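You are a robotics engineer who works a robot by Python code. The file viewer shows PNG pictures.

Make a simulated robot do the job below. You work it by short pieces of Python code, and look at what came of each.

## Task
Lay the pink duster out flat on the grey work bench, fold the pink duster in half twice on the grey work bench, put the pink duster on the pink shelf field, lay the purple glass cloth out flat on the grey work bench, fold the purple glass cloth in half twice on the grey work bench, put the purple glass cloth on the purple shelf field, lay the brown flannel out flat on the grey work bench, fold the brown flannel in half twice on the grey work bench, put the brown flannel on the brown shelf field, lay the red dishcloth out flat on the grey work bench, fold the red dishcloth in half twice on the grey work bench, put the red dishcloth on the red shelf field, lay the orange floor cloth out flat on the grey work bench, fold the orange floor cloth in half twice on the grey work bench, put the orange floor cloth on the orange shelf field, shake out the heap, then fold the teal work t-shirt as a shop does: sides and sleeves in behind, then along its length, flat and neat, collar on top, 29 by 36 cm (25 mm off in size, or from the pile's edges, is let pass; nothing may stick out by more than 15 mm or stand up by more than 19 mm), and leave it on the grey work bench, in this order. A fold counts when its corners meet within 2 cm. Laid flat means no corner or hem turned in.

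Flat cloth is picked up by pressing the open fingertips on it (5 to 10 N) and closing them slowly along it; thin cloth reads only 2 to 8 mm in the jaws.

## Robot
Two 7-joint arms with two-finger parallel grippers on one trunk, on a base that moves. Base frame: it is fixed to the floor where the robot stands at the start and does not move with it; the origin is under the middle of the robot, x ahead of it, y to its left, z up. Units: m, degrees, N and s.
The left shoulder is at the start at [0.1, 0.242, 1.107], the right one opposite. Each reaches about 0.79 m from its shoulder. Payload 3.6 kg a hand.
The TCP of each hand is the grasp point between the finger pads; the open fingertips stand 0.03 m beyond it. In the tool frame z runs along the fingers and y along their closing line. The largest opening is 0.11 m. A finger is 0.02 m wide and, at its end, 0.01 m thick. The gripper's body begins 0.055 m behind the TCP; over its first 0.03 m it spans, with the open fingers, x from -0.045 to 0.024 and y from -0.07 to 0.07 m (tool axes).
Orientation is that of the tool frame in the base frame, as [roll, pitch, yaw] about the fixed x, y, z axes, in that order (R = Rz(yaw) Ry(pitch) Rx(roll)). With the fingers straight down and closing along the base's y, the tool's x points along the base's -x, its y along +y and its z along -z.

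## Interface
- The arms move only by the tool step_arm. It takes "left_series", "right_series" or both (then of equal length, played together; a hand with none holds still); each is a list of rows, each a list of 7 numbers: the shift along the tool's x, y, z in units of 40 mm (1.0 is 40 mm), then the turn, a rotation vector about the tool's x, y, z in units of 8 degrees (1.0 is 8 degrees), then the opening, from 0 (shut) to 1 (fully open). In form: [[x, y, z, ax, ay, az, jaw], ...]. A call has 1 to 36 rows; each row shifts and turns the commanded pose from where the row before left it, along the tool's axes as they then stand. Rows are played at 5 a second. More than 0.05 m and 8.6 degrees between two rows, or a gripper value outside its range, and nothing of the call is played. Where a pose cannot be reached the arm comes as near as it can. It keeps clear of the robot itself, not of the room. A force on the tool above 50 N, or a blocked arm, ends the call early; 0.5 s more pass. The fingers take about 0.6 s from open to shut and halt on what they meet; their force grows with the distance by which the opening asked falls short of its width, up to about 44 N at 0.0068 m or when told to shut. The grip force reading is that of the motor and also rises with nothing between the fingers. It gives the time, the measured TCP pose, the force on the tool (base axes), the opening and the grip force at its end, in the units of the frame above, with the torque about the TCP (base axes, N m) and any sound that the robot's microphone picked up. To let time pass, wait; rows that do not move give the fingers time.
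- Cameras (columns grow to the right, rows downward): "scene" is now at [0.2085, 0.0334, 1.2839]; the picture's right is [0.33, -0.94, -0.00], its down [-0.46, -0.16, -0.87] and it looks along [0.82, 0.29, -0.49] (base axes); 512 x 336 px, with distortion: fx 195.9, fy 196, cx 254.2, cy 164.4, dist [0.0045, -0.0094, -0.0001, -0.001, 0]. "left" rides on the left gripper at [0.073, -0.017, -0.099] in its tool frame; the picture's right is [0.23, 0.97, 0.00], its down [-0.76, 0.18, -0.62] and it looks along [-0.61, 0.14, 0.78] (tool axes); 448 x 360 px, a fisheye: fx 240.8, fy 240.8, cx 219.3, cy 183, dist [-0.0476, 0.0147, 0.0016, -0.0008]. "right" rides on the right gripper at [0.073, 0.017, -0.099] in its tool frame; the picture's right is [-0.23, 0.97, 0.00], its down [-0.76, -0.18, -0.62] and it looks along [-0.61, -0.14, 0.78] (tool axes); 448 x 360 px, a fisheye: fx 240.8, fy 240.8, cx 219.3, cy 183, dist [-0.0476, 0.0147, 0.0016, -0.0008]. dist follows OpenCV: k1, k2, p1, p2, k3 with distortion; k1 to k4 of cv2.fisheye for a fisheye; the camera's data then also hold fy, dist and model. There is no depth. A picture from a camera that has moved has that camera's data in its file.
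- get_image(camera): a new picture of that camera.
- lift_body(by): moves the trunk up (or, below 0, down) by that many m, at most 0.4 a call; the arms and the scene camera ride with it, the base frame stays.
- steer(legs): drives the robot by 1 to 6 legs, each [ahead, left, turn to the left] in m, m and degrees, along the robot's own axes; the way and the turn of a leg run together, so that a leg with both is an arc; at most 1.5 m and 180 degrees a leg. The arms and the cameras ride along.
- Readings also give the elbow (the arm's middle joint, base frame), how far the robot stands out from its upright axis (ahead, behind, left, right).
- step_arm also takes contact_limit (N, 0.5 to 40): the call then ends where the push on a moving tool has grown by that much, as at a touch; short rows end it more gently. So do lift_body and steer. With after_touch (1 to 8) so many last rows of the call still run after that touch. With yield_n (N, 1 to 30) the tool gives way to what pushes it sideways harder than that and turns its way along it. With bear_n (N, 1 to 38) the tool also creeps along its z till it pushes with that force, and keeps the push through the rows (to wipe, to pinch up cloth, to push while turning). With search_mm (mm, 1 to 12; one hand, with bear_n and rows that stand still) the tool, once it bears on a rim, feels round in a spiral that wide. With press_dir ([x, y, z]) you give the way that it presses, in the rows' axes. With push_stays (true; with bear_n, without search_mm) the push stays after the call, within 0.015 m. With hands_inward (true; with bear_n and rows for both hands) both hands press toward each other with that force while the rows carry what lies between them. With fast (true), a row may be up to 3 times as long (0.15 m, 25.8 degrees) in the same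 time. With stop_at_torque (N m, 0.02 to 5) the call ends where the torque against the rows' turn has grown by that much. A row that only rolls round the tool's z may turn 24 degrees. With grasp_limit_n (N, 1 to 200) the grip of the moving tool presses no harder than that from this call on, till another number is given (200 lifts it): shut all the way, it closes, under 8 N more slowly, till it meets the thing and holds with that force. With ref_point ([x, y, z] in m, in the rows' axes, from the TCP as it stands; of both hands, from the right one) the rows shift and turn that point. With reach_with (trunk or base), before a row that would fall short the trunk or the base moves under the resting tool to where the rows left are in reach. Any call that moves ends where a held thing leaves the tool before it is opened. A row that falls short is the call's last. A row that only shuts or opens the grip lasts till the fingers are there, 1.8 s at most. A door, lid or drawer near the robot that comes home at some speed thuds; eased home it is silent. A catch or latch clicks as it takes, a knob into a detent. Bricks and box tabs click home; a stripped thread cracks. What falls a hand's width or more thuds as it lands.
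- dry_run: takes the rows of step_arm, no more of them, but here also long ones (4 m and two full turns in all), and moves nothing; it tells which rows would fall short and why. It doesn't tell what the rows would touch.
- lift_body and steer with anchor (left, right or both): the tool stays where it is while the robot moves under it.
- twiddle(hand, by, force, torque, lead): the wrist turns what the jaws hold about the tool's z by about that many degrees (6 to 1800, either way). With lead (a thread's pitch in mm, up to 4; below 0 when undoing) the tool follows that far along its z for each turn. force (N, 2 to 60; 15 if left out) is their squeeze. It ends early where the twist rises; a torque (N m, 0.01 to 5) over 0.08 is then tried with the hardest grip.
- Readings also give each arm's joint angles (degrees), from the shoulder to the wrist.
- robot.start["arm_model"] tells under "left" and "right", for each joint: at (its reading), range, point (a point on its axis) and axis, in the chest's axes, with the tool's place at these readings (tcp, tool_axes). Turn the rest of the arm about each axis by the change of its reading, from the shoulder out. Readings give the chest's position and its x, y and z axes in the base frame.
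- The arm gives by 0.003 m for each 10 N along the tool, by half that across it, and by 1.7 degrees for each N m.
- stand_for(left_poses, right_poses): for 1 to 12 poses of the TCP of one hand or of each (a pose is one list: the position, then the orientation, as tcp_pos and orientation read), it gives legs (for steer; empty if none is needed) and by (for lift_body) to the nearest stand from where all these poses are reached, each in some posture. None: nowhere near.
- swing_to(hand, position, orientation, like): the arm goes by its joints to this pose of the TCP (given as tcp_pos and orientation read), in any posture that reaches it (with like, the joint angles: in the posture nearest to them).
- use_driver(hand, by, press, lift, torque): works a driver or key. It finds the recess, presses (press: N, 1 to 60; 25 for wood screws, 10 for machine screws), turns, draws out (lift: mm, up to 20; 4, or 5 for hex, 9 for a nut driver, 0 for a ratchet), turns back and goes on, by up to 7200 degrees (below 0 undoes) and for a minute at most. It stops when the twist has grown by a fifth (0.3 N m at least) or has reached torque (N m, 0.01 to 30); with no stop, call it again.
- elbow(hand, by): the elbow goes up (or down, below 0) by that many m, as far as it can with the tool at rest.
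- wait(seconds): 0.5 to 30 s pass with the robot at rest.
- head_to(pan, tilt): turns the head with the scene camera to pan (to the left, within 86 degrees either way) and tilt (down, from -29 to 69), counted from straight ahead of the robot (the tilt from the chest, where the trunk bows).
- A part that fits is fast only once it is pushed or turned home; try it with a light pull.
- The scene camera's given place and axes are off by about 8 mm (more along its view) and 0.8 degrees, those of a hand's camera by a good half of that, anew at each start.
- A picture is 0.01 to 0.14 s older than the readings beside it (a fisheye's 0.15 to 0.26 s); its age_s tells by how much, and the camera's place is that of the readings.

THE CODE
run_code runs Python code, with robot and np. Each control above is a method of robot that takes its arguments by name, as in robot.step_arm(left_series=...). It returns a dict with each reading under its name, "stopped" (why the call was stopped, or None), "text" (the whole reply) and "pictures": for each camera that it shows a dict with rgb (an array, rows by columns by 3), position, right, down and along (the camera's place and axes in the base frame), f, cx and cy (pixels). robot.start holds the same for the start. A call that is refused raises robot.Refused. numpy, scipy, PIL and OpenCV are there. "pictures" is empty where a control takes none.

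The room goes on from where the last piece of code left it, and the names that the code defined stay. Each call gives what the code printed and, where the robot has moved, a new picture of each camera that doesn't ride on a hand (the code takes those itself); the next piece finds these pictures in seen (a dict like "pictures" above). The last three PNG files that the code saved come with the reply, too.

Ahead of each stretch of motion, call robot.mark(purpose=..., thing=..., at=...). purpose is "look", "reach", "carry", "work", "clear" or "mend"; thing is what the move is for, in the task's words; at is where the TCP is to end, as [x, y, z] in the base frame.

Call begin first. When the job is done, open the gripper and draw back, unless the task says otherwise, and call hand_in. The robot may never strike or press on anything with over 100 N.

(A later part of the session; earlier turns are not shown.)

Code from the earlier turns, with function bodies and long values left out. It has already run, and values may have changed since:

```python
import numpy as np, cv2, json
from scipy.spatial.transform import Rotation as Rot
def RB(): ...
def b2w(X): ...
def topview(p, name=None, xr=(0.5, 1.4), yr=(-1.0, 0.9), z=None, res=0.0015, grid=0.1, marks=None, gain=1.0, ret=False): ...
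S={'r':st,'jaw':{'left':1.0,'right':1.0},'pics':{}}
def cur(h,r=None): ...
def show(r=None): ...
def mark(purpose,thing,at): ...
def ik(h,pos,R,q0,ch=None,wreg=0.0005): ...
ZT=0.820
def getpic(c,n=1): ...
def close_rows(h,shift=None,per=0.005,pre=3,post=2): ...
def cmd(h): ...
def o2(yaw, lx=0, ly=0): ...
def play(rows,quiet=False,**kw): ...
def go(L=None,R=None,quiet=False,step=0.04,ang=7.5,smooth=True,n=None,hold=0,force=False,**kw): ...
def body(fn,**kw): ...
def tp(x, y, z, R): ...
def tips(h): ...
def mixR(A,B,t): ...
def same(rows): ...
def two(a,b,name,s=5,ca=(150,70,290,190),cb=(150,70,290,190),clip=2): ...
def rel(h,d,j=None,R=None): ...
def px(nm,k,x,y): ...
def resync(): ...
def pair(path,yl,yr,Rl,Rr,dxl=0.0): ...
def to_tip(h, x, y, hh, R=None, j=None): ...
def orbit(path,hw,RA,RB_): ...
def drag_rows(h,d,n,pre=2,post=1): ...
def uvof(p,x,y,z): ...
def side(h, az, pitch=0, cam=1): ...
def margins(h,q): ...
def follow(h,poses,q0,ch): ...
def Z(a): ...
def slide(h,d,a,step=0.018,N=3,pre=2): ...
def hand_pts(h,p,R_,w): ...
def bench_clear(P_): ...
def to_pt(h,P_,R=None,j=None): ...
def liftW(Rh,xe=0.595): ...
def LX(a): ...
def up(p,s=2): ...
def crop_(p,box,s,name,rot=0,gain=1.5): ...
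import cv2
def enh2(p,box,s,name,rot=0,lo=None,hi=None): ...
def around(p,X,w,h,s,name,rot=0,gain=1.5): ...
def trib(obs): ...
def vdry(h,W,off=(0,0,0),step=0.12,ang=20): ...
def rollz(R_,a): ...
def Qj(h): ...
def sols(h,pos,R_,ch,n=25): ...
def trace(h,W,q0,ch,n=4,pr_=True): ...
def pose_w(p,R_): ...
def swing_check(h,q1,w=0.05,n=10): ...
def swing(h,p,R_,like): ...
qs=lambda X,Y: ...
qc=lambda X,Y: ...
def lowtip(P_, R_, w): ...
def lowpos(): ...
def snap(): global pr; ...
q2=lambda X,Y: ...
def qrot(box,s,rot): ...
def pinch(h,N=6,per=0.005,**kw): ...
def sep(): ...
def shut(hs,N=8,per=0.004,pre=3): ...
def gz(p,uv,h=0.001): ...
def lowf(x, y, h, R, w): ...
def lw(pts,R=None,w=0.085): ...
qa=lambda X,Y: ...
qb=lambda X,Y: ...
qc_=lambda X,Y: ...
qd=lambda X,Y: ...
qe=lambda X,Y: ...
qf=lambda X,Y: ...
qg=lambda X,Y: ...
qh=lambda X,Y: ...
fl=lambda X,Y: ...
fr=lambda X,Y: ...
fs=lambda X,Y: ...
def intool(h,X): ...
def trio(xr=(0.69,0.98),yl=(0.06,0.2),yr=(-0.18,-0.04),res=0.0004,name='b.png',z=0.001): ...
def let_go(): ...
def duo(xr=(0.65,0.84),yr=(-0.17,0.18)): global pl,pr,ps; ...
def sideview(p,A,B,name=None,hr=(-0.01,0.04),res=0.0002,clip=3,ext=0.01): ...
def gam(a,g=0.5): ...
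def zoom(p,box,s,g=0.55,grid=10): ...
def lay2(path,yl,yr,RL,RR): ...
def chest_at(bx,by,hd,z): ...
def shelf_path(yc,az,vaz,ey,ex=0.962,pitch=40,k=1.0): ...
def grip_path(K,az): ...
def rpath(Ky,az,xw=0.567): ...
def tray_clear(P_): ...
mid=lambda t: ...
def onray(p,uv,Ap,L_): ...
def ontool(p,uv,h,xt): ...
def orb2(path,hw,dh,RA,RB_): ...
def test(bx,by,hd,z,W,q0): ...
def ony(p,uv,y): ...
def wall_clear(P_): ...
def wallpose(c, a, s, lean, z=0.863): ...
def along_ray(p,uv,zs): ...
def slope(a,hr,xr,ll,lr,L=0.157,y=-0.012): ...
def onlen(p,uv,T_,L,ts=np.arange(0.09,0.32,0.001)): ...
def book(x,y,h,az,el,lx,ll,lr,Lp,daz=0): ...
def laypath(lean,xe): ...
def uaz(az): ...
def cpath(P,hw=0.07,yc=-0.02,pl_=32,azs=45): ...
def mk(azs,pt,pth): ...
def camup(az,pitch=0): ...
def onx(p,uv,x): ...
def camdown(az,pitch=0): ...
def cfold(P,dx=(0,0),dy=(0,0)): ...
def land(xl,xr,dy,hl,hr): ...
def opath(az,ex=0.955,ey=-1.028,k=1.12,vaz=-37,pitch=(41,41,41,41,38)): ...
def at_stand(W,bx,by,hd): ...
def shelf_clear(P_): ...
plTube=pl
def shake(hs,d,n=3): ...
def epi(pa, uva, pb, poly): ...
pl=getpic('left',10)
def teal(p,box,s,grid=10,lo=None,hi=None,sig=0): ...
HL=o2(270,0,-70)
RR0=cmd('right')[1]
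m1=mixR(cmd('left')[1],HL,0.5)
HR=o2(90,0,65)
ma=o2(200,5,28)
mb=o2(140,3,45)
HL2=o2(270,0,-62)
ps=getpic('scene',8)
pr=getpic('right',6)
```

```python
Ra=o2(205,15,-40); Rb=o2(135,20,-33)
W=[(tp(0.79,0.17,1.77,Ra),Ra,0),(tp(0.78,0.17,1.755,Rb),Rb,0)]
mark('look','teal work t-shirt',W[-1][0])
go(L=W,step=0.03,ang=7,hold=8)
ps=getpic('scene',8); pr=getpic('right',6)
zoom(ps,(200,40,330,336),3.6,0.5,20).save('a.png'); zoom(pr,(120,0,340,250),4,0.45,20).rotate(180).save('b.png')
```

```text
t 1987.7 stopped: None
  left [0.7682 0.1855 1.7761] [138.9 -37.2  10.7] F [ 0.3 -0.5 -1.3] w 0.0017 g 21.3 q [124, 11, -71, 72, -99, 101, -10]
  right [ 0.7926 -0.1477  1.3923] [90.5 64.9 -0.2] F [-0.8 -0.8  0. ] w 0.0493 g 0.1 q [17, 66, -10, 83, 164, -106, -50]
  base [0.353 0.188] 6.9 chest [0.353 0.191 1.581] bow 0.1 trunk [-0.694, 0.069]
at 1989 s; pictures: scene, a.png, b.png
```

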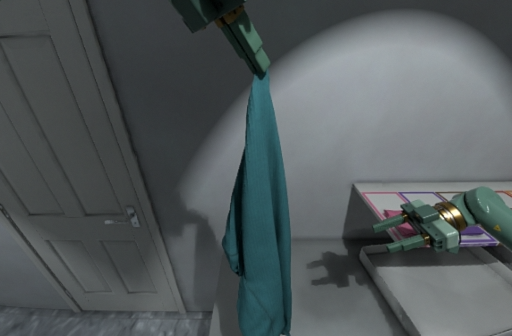

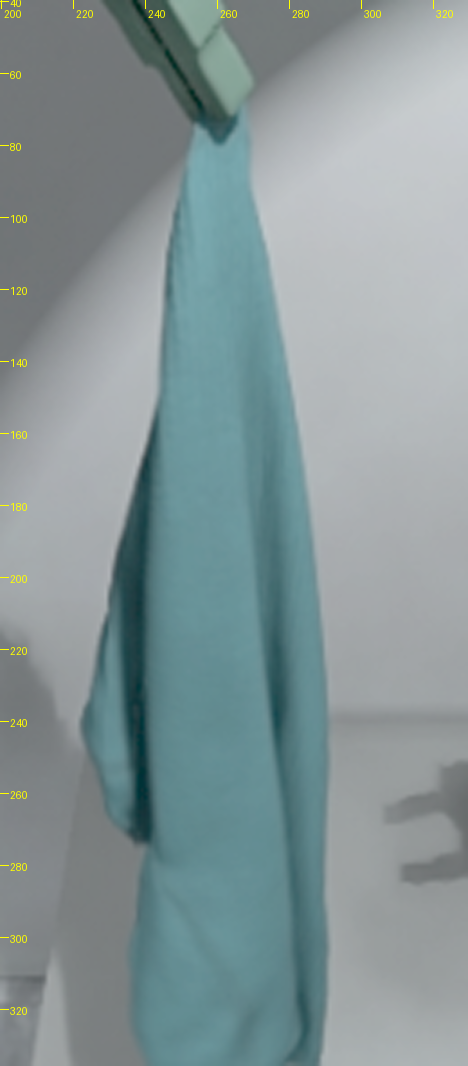

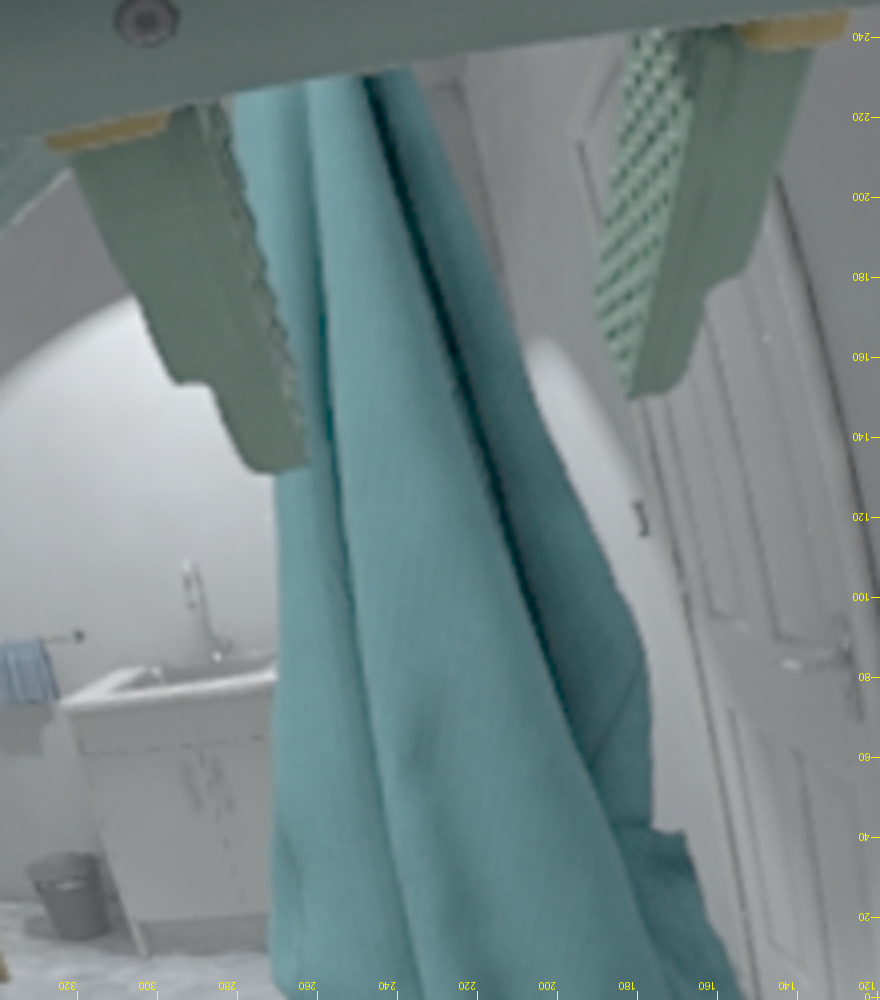

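```python
HR=o2(90,0,58); mark('reach','teal work t-shirt',(0.79,0.05,1.05))
P_=tp(0.78,-0.08,1.13,HR)
eul=Rot.from_matrix(RB()@HR).as_euler('xyz',degrees=True)
q_,e_=ik('right',P_,HR,[80,45,-120,70,-20,50,40]); print(q_.round(),e_)
body('swing_to',hand='right',position=[float(x) for x in b2w(P_)],orientation=[float(x) for x in eul],like=[float(x) for x in q_])
body('head_to',pan=-8,tilt=52); show()
ps=getpic('scene',12); pr=getpic('right',6)
zoom(ps,(215,110,315,270),6.5,0.45,10).save('a.png'); zoom(pr,(120,0,340,250),4,0.45,20).rotate(180).save('b.png')
```

```text
[  62.   55. -120.   59.  -18.   70.   23.] 0.00027295403567743253
t 1994.4 stopped: None
  left [0.7685 0.1857 1.7765] [138.9 -37.2  10.7] F [-0.2 -0.4 -1.4] w 0.0017 g 21.3 q [124, 11, -71, 71, -99, 101, -10]
  right [ 0.7812 -0.1055  1.1458] [90.4 58.2 -0.4] F [ 0.3 -0.1  0.8] w 0.0493 g 0.0 q [63, 54, -122, 59, -16, 71, 22]
  base [0.353 0.188] 6.9 chest [0.354 0.191 1.581] bow 0.1 trunk [-0.694, 0.069]
at 1994 s; pictures: scene, a.png, b.png
```

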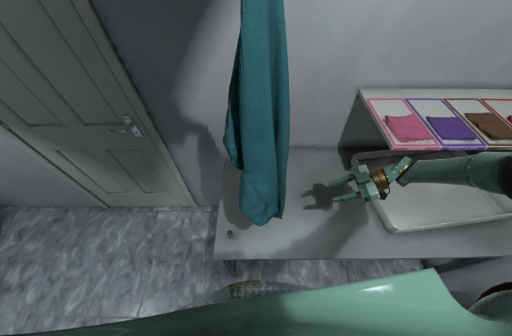

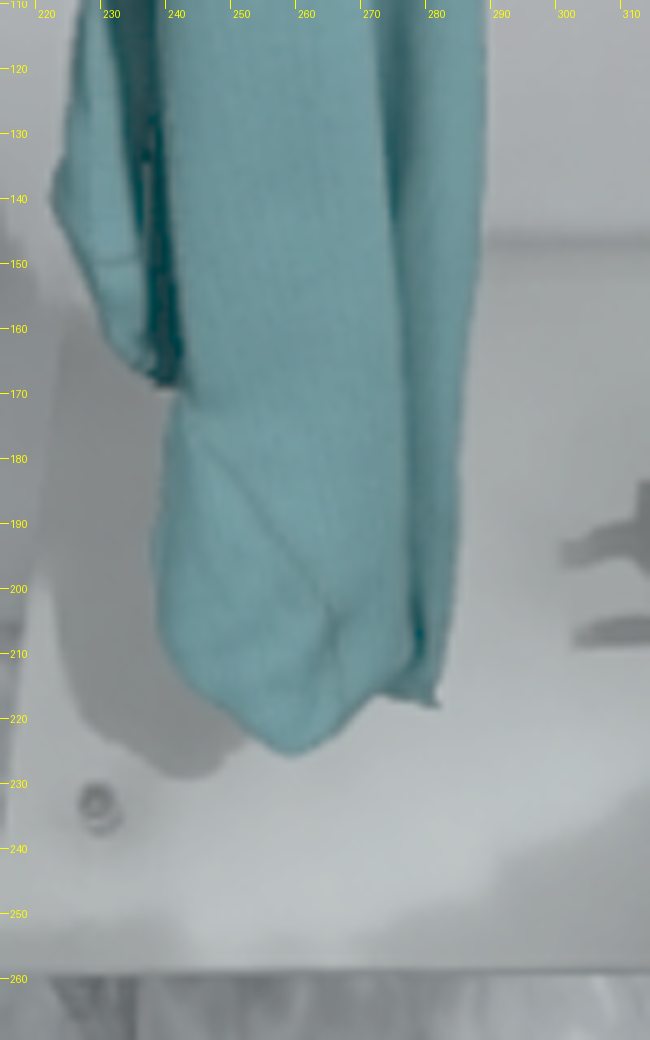

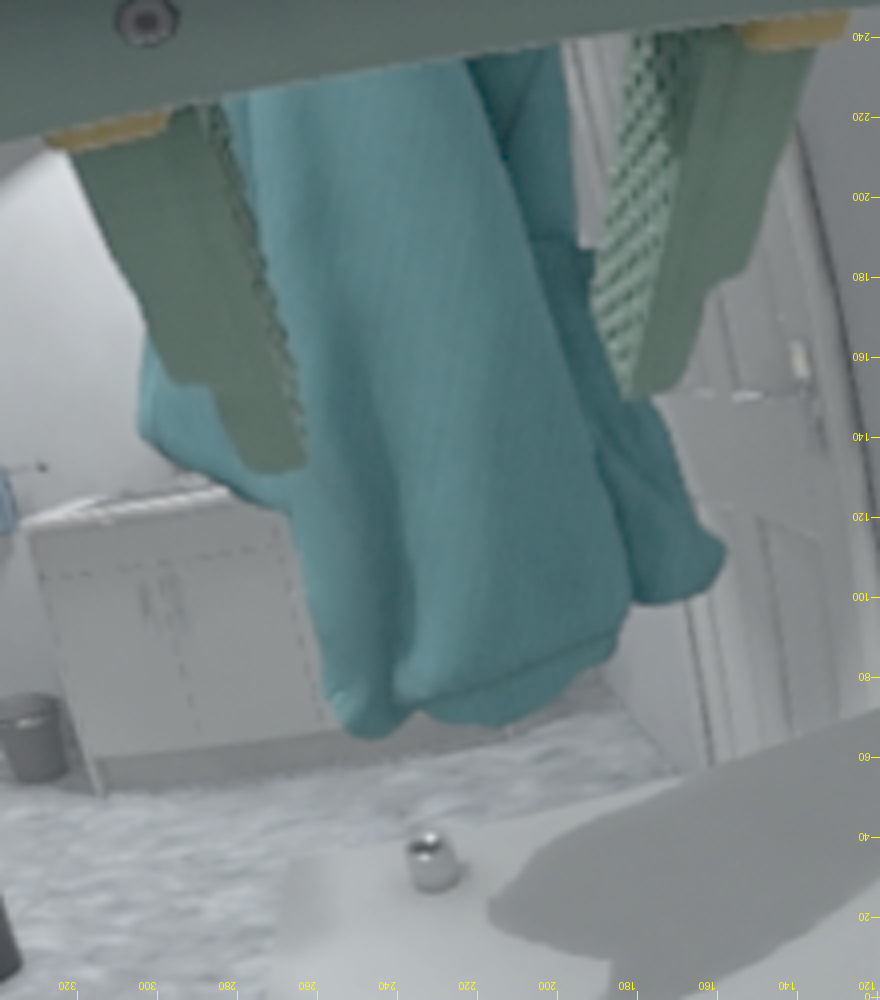

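```python
edge=[(243,172),(238.5,195),(240,210),(250,219),(259,226),(272,216),(278,208)]
for uv in[(304,141),(295,133),(282,126),(270,121),(303,160)]: print(uv,epi(pr,uv,ps,edge))
print(epi(pr,(247,65),ps,[(272,216),(282,218),(284,200)]))
zoom(pr,(230,90,330,190),9,0.45,10).rotate(180).save('b.png')
```

```text
(304, 141) (0.2, array([0.6663, 0.1728, 1.1282]), array([259., 226.]))
(295, 133) (0.1, array([0.6818, 0.1596, 1.113 ]), array([262.9, 223. ]))
(282, 126) (0.1, array([0.6959, 0.1924, 1.0955]), array([252.7, 221.1]))
(270, 121) (0.0, array([0.7138, 0.2067, 1.0817]), array([248.5, 217.6]))
(303, 160) (0.0, array([0.6695, 0.192 , 1.161 ]), array([252.7, 221.1]))
(0.0, array([0.7408, 0.0884, 1.011 ]), array([280. , 217.6]))
at 1994 s; pictures: b.png
```

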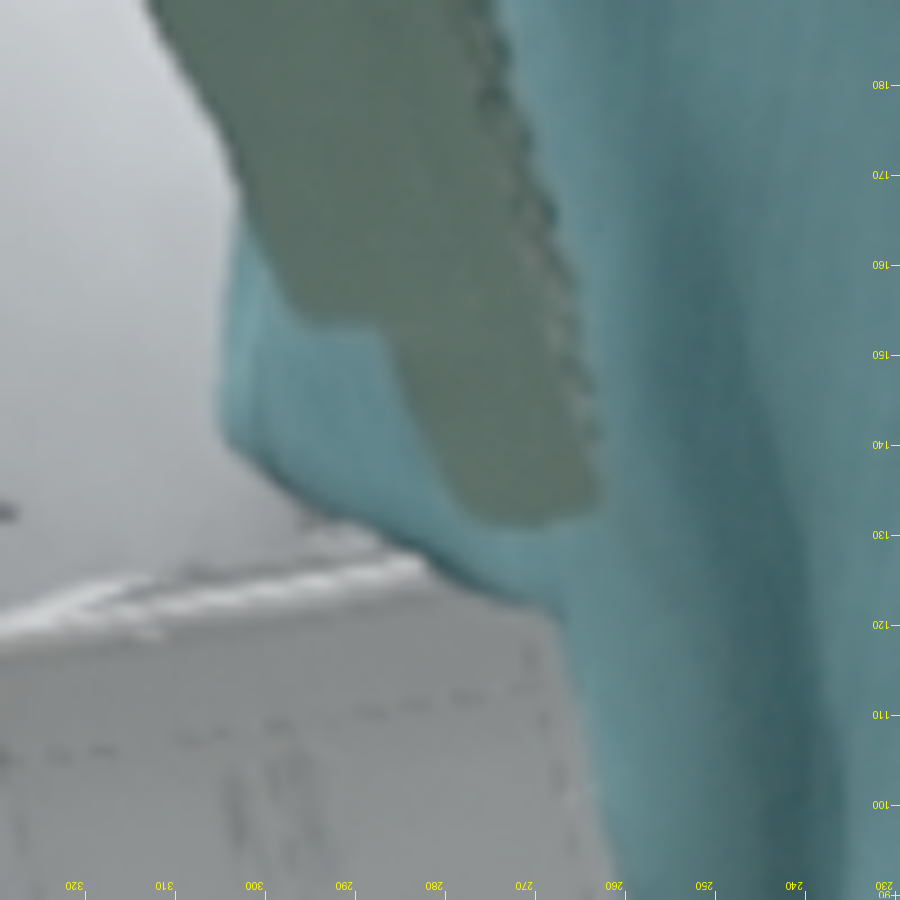

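```python
HLn=Z(50)@o2(270,0,-60)
Rn=o2(200,42,-35)
GR=camdown(22,12)
Lw=[(tp(0.90,0.07,1.765,Rn),Rn,0)]
m=mixR(cmd('right')[1],GR,0.5)
Rw=[(tp(0.74,-0.07,1.17,m),m,0.45),(tp(0.73,0.0,1.19,GR),GR,0.45)]
print(vdry('left',Lw)[:200],vdry('right',Rw)[:200])
go(L=[(tp(0.84,0.12,1.76,mixR(cmd('left')[1],Rn,0.5)),mixR(cmd('left')[1],Rn,0.5),0)]+Lw,R=Rw,step=0.025,hold=8)
ps=getpic('scene',10); pr=getpic('right',8)
zoom(ps,(240,70,350,230),6.5,0.45,10).save('a.png'); zoom(pr,(100,0,340,250),4,0.45,20).rotate(180).save('b.png')
```

```text
every row is in reach every row is in reach
t 1998.2 stopped: None
  left [0.8816 0.0853 1.7824] [-148.8  -24.4   50.7] F [ 0.3 -0.1 -1.4] w 0.0017 g 21.6 q [120, -11, -68, 45, -116, 80, 53]
  right [ 0.7027 -0.0123  1.1958] [23.1 77.5 -1. ] F [-0.  -0.4 -0.2] w 0.0493 g 0.0 q [16, 63, -86, 116, 89, 67, -76]
  base [0.353 0.188] 6.9 chest [0.354 0.191 1.58 ] bow 0.1 trunk [-0.694, 0.069]
at 2000 s; pictures: scene, a.png, b.png
```

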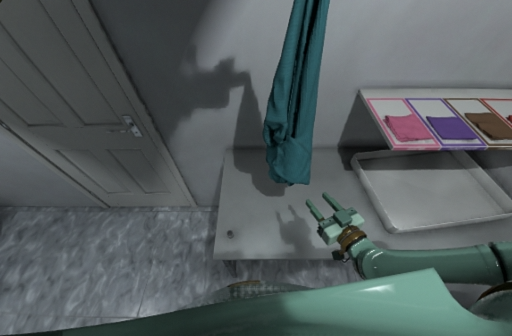

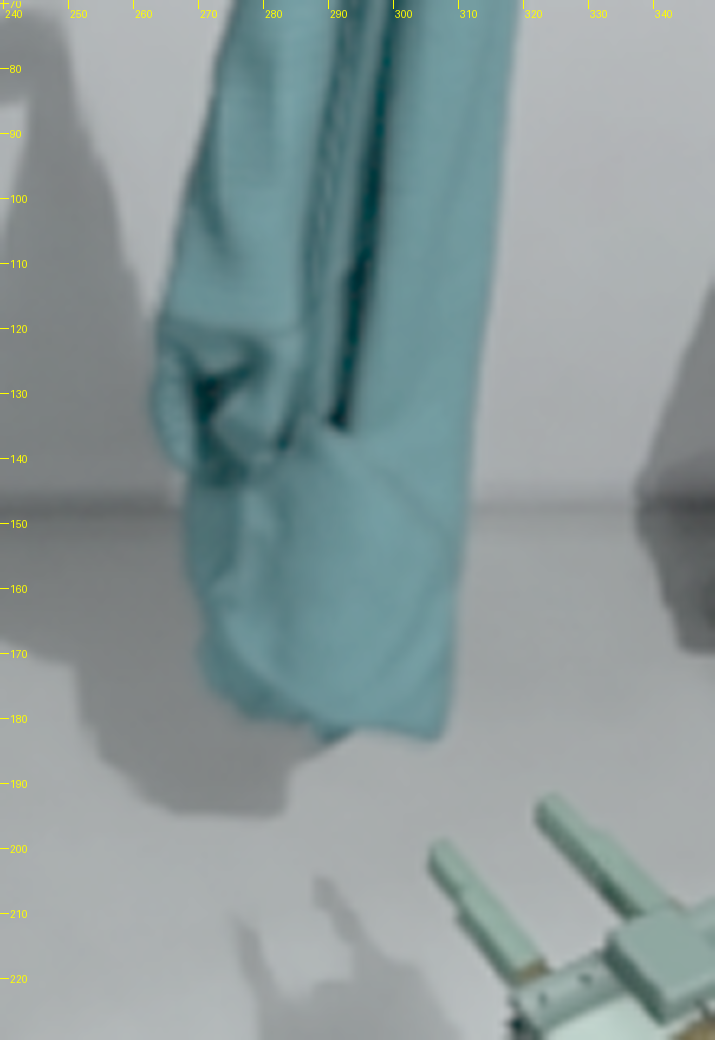

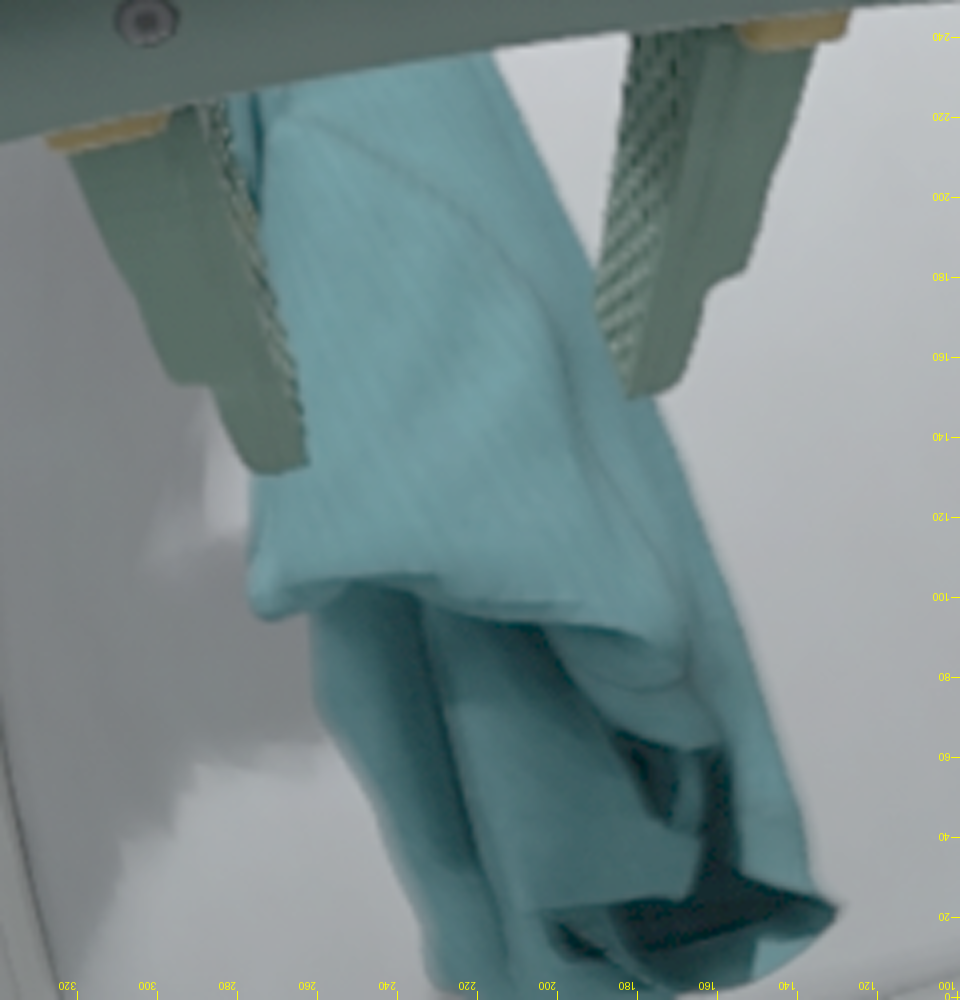

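```python
prA=pr; psA=ps
print(epi(pr,(168,85),ps,[(309,150),(308,183),(290,183)]),epi(pr,(272,100),ps,[(269,160),(271,175),(280,180)]))
GR=camdown(35,5)
go(R=[(tp(0.745,-0.035,1.085,GR),GR,0.45)],step=0.025,hold=4)
ps=getpic('scene',10); pr=getpic('right',10)
zoom(ps,(255,130,335,215),11,0.45,10).save('a.png'); zoom(pr,(110,40,330,250),5,0.45,10).rotate(180).save('b.png')
```

```text
(0.6, array([ 0.8337, -0.0092,  1.1383]), array([308.2, 178. ])) (0.8, array([0.8813, 0.1302, 1.1878]), array([269., 160.]))
t 2002.2 stopped: None
  left [0.8815 0.0857 1.7825] [-148.8  -24.4   50.7] F [ 0.3 -0.4 -1.9] w 0.0017 g 21.6 q [120, -11, -68, 45, -116, 80, 53]
  right [ 0.7188 -0.0542  1.0881] [34.1 84.5  1. ] F [ 0.8 -0.7 -0.3] w 0.0493 g 0.0 q [19, 50, -94, 74, 53, 72, -36]
  base [0.353 0.188] 6.9 chest [0.354 0.191 1.58 ] bow 0.1 trunk [-0.694, 0.069]
at 2002 s; pictures: scene, a.png, b.png
```

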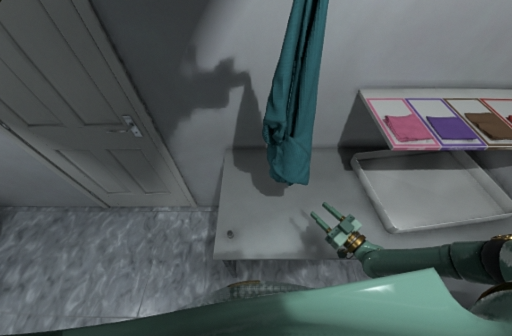

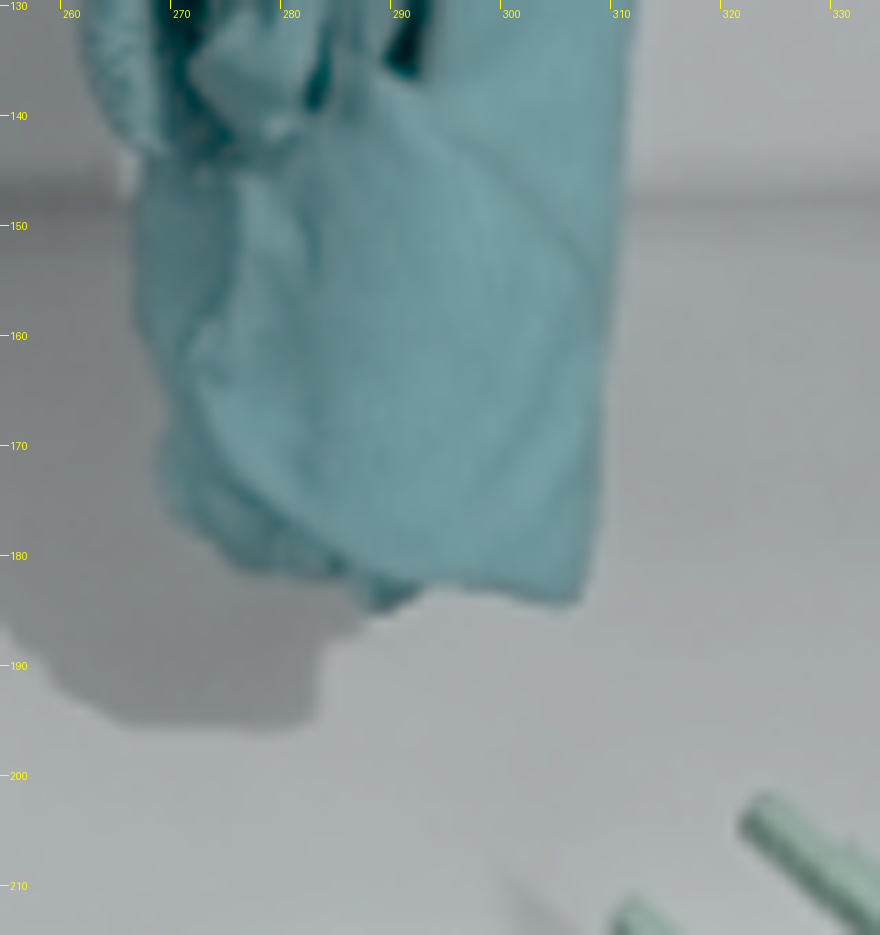

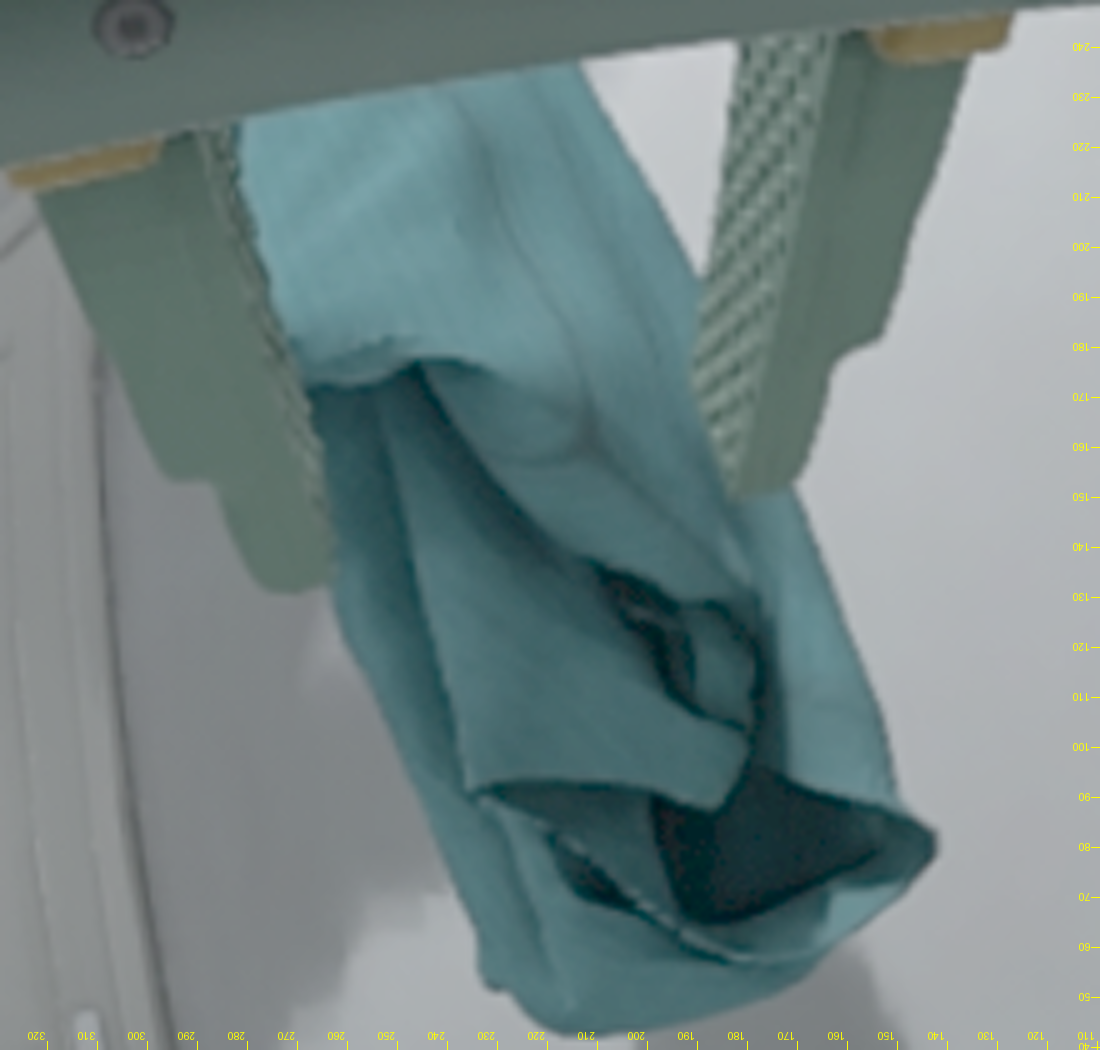

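```python
J_=trib([(prA,(168,83)),(pr,(212,159))]); print('shoulder',J_, J_[0]-tips('left'))
TUBE=np.array([0.7425,0.2995])
Rt=o2(90,3,16); j=0.06/0.11; m=mixR(cmd('right')[1],Rt,0.6)
mark('reach','steel tube',tp(*TUBE,0.83,Rt))
go(R=[(tp(0.70,0.06,1.09,m),m,0.5),(tp(0.72,0.2,1.07,Rt),Rt,j)],step=0.04,quiet=True)
body('lift_body',by=-0.155)
go(R=[(tp(0.741,0.288,0.885,Rt),Rt,j)],step=0.03,hold=1)
pr=getpic('right',6); ps=getpic('scene',4)
zoom(pr,(140,60,300,220),6,0.6,10).save('b.png'); print(tips('right'))
```

```text
shoulder (array([ 0.8336, -0.0048,  1.1341]), array([4. , 3.7])) [-0.06668877 -0.07469188 -0.63109571]
DRY: right hand would fall short: row 10, 11, 12, 13 (row 10: joint 3, 5 at its end (1 is at the shoulder); short by 0.007 m and 2.0 degrees; another posture of the arm reaches the last pose; with reach_with the robot looks for a place from which the rows are in reach)
Traceback (most recent call last):
  File "code701", line 5, in <module>
    go(R=[(tp(0.70,0.06,1.09,m),m,0.5),(tp(0.72,0.2,1.07,Rt),Rt,j)],step=0.04,quiet=True)
    ~~^^^^^^^^^^^^^^^^^^^^^^^^^^^^^^^^^^^^^^^^^^^^^^^^^^^^^^^^^^^^^^^^^^^^^^^^^^^^^^^^^^^
  File "code26", line 46, in go
    if not force: raise RuntimeError('not in reach')
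                  ^^^^^^^^^^^^^^^^^^^^^^^^^^^^^^^^^^
RuntimeError: not in reach
at 2002 s; pictures: scene
```

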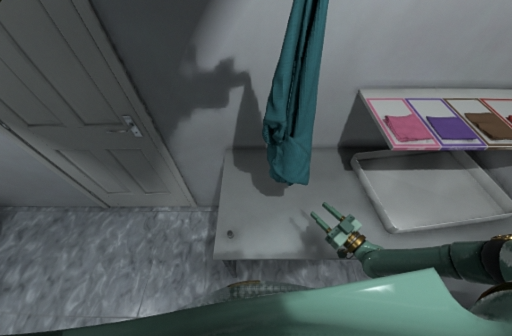

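```python
def swingto(h,P_,R_,seed,dry_=False):
    q_,e_=ik(h,P_,R_,seed); print('swing',h,q_.round(),round(e_,4))
    if dry_: return q_,e_
    eul=Rot.from_matrix(RB()@R_).as_euler('xyz',degrees=True)
    return body('swing_to',hand=h,position=[float(x) for x in b2w(P_)],orientation=[float(x) for x in eul],like=[float(x) for x in q_])
for R_ in(o2(90,3,16),o2(90,3,25),o2(90,5,35)):
    W=[(tp(0.72,-0.03,1.12,o2(90,0,58)),o2(90,0,58),0.5),(tp(0.71,0.1,1.09,o2(90,0,40)),o2(90,0,40),0.5),(tp(0.72,0.22,1.06,R_),R_,0.5),(tp(0.742,0.3,0.985,R_),R_,0.5)]
    print(vdry('right',W)[:150]); print(vdry('right',W[1:])[:150])
    for seed in([70,10,-90,60,100,-90,0],[70,10,-90,60,-80,90,180],[70,30,-140,60,0,30,30]): swingto('right',W[-1][0],R_,seed,True)
```

```text
every row is in reach
every row is in reach
swing right [ 45.  -5. -94.  43.  74. -50. -15.] 0.0001
swing right [  51.   -6. -111.   42. -116.   43.  145.] 0.0
swing right [  60.  -12. -137.   43.  110.  -30.  -16.] 0.0001
every row is in reach
every row is in reach
swing right [ 42.   1. -90.  47.  76. -42. -24.] 0.0002
swing right [  48.    0. -105.   47. -113.   34.  140.] 0.0001
swing right [  58.   -5. -133.   47.  109.  -20.  -26.] 0.0001
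every row is in reach
every row is in reach
swing right [ 39.   5. -87.  49.  81. -30. -40.] 0.0003
swing right [  43.    5.  -98.   49. -105.   25.  128.] 0.0002
swing right [  60.   -5. -143.   49.   20.    6.   57.] 0.0
at 2002 s; pictures: scene
```

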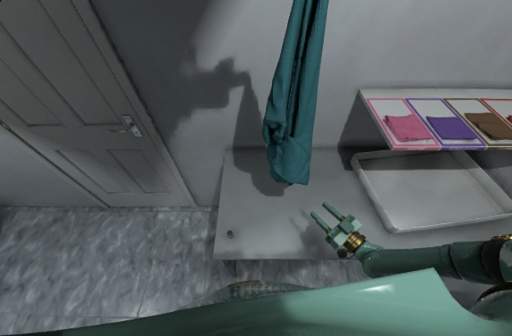

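```python
Rt=o2(90,3,20); j=0.06/0.11
go(R=[(tp(0.715,0.08,1.09,o2(90,0,40)),o2(90,0,40),0.5),(tp(0.725,0.22,1.07,Rt),Rt,j)],step=0.04,quiet=True)
body('lift_body',by=-0.155)
go(R=[(tp(0.741,0.285,0.885,Rt),Rt,j)],step=0.03,hold=1)
pr=getpic('right',6); ps=getpic('scene',4)
zoom(pr,(140,60,300,220),6,0.6,10).save('b.png'); print(tips('right'))
```

```text
t 2010.3 stopped: None
  left [0.8833 0.0848 1.6285] [-148.8  -24.4   50.7] F [ 0.4  0.5 -1.1] w 0.0017 g 21.9 q [125, -10, -77, 46, -105, 75, 56]
  right [0.7379 0.2715 0.9147] [90.4 19.8 -3.1] F [-0.3  0.6  0.2] w 0.0603 g 0.0 q [60, 7, -111, 70, 77, -44, 4]
  base [0.353 0.188] 6.9 chest [0.359 0.191 1.425] bow 1.0 trunk [-0.539, 0.224]
[0.7394674  0.2816378  0.88651488]
at 2011 s; pictures: scene, b.png
```

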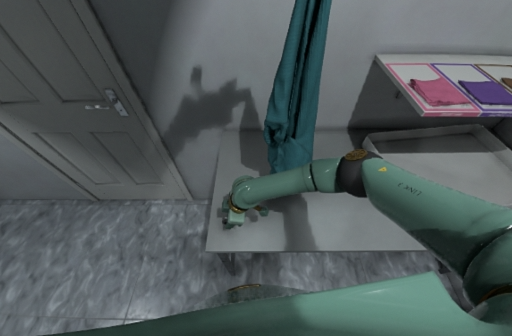

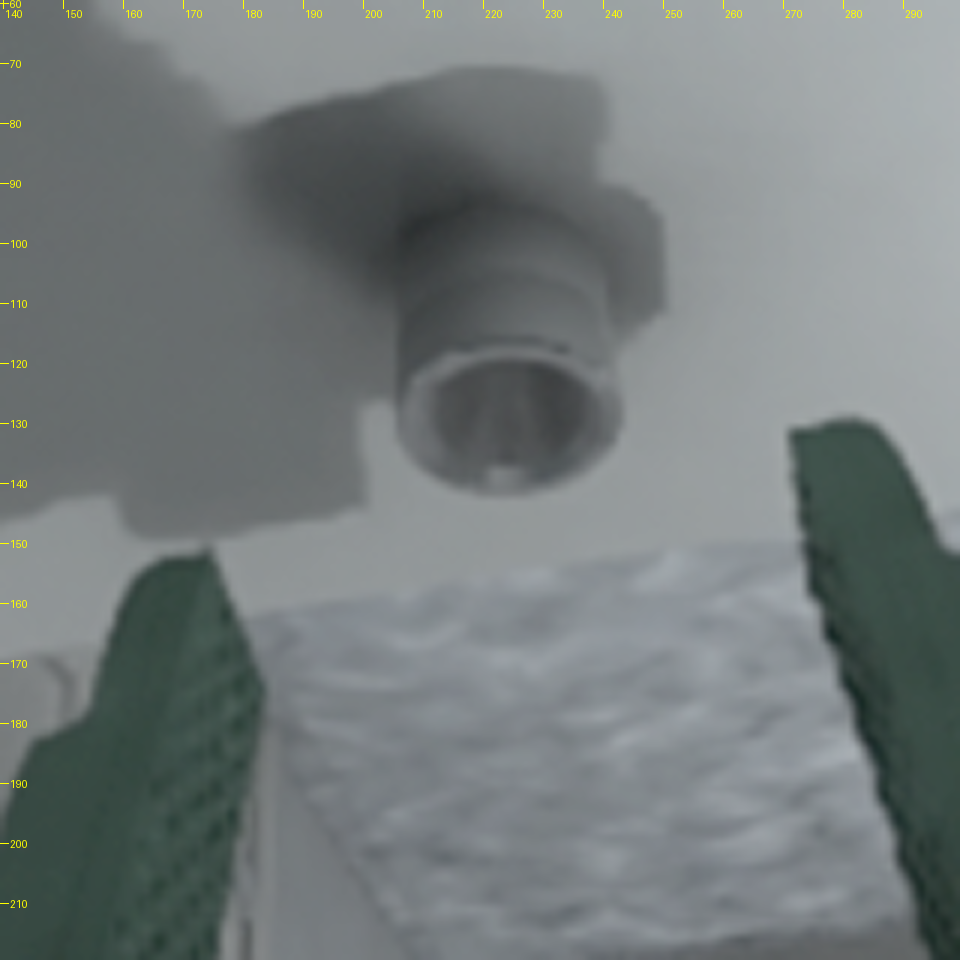

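```python
X,e=trib([(plTube,(228.5,99)),(pr,(224.3,129.3))]); print(X,e, gz(pr,(224.3,129.3),X[2]-ZT))
TUBE=gz(pr,(224.3,129.3),0.03)[0][:2] if abs(X[2]-0.85)>0.008 else X[:2]; print(TUBE)
go(R=[to_pt('right',np.array([TUBE[0],TUBE[1]+0.003,0.8275]),Rt,0.05/0.11)],step=0.025,quiet=True)
play({'right':close_rows('right',pre=0,post=3,per=0.008)})
TG=tips('right').copy(); RG=cur('right')[1].copy(); print(TG)
mark('carry','steel tube',(0.80,-0.55,0.86))
if S['r']['right_grip_width']>0.02:
    go(R=[rel('right',(0,0,0.05)),(tp(0.72,0.18,0.93,Rt),Rt,0),(tp(0.71,-0.05,0.95,Z(-45)@Rt),Z(-45)@Rt,0),(tp(0.75,-0.25,0.94,Z(-100)@Rt),Z(-100)@Rt,0)],step=0.04)
    ps=getpic('scene',3); pr=getpic('right',2); zoom(pr,(100,40,340,240),4,0.6,20).save('b.png')
```

```text
[0.7408 0.2977 0.8479] [0.2 0.2] [[0.7406334  0.29778939 0.8479    ]]
[0.7408 0.2977]
t 2014.5 stopped: None
  left [0.8836 0.0861 1.6271] [-148.8  -24.4   50.7] F [-0.  -0.5 -1.2] w 0.0017 g 21.9 q [125, -10, -77, 46, -105, 75, 56]
  right [0.7413 0.2935 0.8556] [90.3 19.8 -2.3] F [ 6.   1.8 -0.5] w 0.0306 g 42.2 q [50, -4, -108, 44, 85, -40, -16]
  base [0.353 0.188] 6.9 chest [0.36  0.192 1.425] bow 1.1 trunk [-0.539, 0.224]
[0.74247097 0.30369181 0.82739632]
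t 2015.3 stopped: stopped in row 2 (right hand): the force on the tool passed its limit at 57 N (the readings are from after the stop); the commanded pose is now the measured one
  left [0.8841 0.0863 1.6273] [-148.8  -24.3   50.8] F [-0.1 -0.7 -2.3] w 0.0017 g 21.6 q [125, -10, -77, 46, -105, 75, 56]
  right [0.743  0.2933 0.855 ] [89.8 19.5 -1.2] F [ 7.   6.2 -4.2] w 0.0303 g 40.4 q [50, -4, -107, 44, 87, -41, -18]
  base [0.353 0.188] 6.9 chest [0.363 0.194 1.424] bow 1.1 trunk [-0.538, 0.225]
at 2016 s; hardest force stop 57 N; pictures: scene, b.png
```

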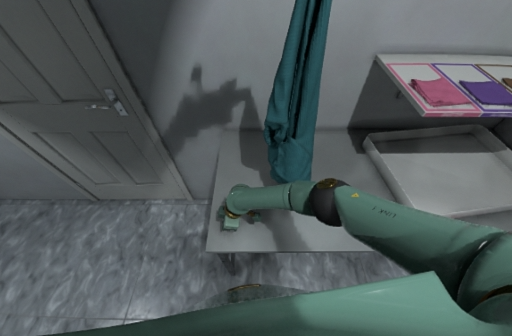

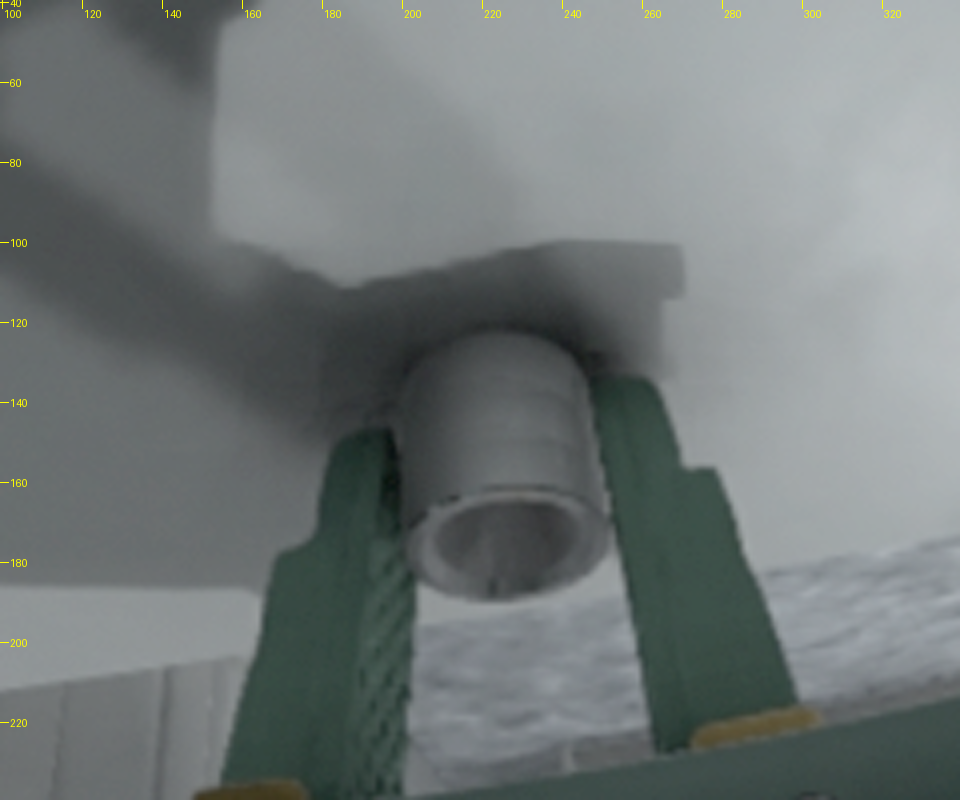

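```python
mark('mend','steel tube',tp(0.73,0.25,0.93,Rt))
S['jaw']['right']=0.03/0.11
go(R=[rel('right',(0,0,0),0.055/0.11)],hold=2,quiet=True); S['cmd'].pop('right',None)
go(R=[rel('right',-0.05*Rt[:,2]),(tp(0.72,0.22,0.93,o2(90,0,28)),o2(90,0,28),0.45)],step=0.03,hold=1)
pr=getpic('right',4); ps=getpic('scene',4); zoom(pr,(140,40,300,200),5,0.6,20).save('b.png')
topview(ps,'c.png',xr=(0.58,1.32),yr=(-0.6,0.45),res=0.0009,grid=0.05,gain=1.3,z=ZT)
```

```text
t 2020.3 stopped: None
  left [0.8819 0.0833 1.6272] [-148.8  -24.4   50.8] F [ 1.2  0.  -1.6] w 0.0017 g 21.9 q [125, -10, -77, 46, -105, 75, 56]
  right [0.7113 0.2043 0.9593] [90.9 28.  -2.4] F [ 0.6  0.3 -0.3] w 0.0493 g 0.2 q [62, 27, -110, 94, 67, -40, 8]
  base [0.353 0.188] 6.9 chest [0.36  0.192 1.424] bow 1.0 trunk [-0.538, 0.225]
at 2020 s; pictures: scene, b.png, c.png
```

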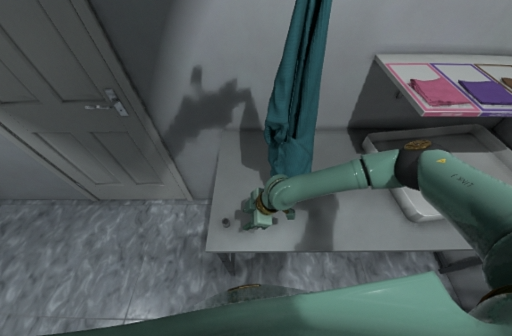

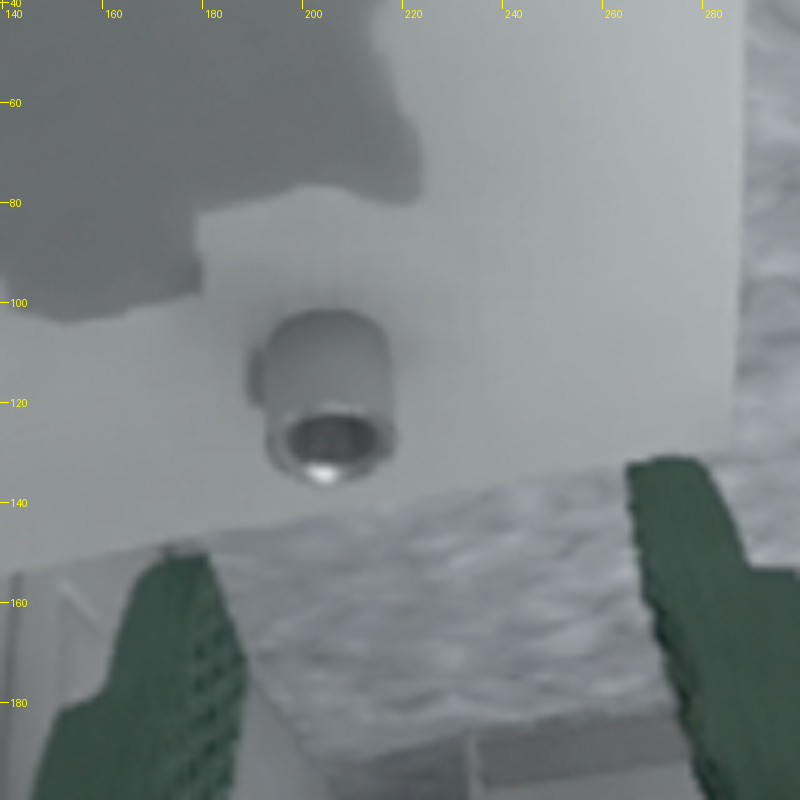

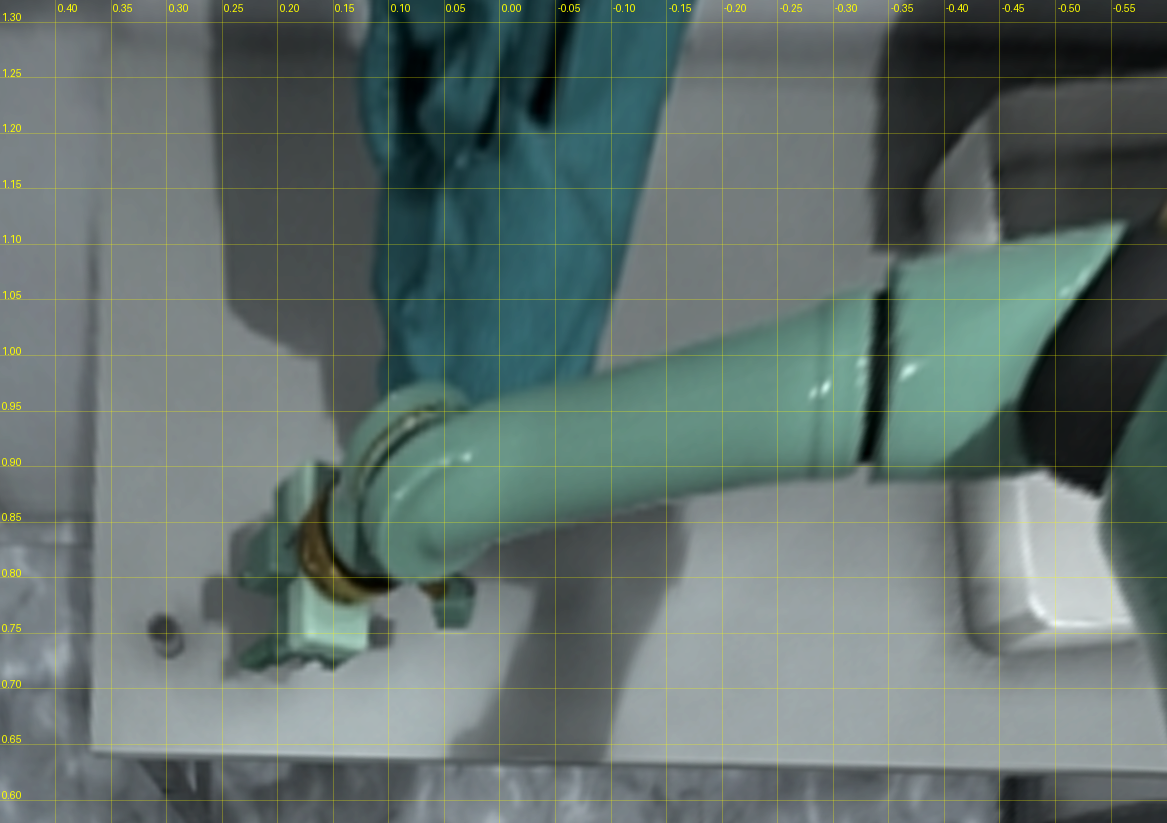

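```python
ps=getpic('scene',3); pr=getpic('right',3); pl=getpic('left',3)
zoom(ps,(0,0,512,336),2.2,0.7,grid=50).save('a.png')
zoom(pr,(0,0,448,360),2.4,0.55,grid=20).save('b.png')
zoom(pl,(0,0,448,360),2,0.55,grid=50).save('c.png')
show(S['r'])
```

```text
t 2020.3 stopped: None
  left [0.8819 0.0833 1.6272] [-148.8  -24.4   50.8] F [ 1.2  0.  -1.6] w 0.0017 g 21.9 q [125, -10, -77, 46, -105, 75, 56]
  right [0.7113 0.2043 0.9593] [90.9 28.  -2.4] F [ 0.6  0.3 -0.3] w 0.0493 g 0.2 q [62, 27, -110, 94, 67, -40, 8]
  base [0.353 0.188] 6.9 chest [0.36  0.192 1.424] bow 1.0 trunk [-0.538, 0.225]
at 2020 s; pictures: a.png, b.png, c.png
```

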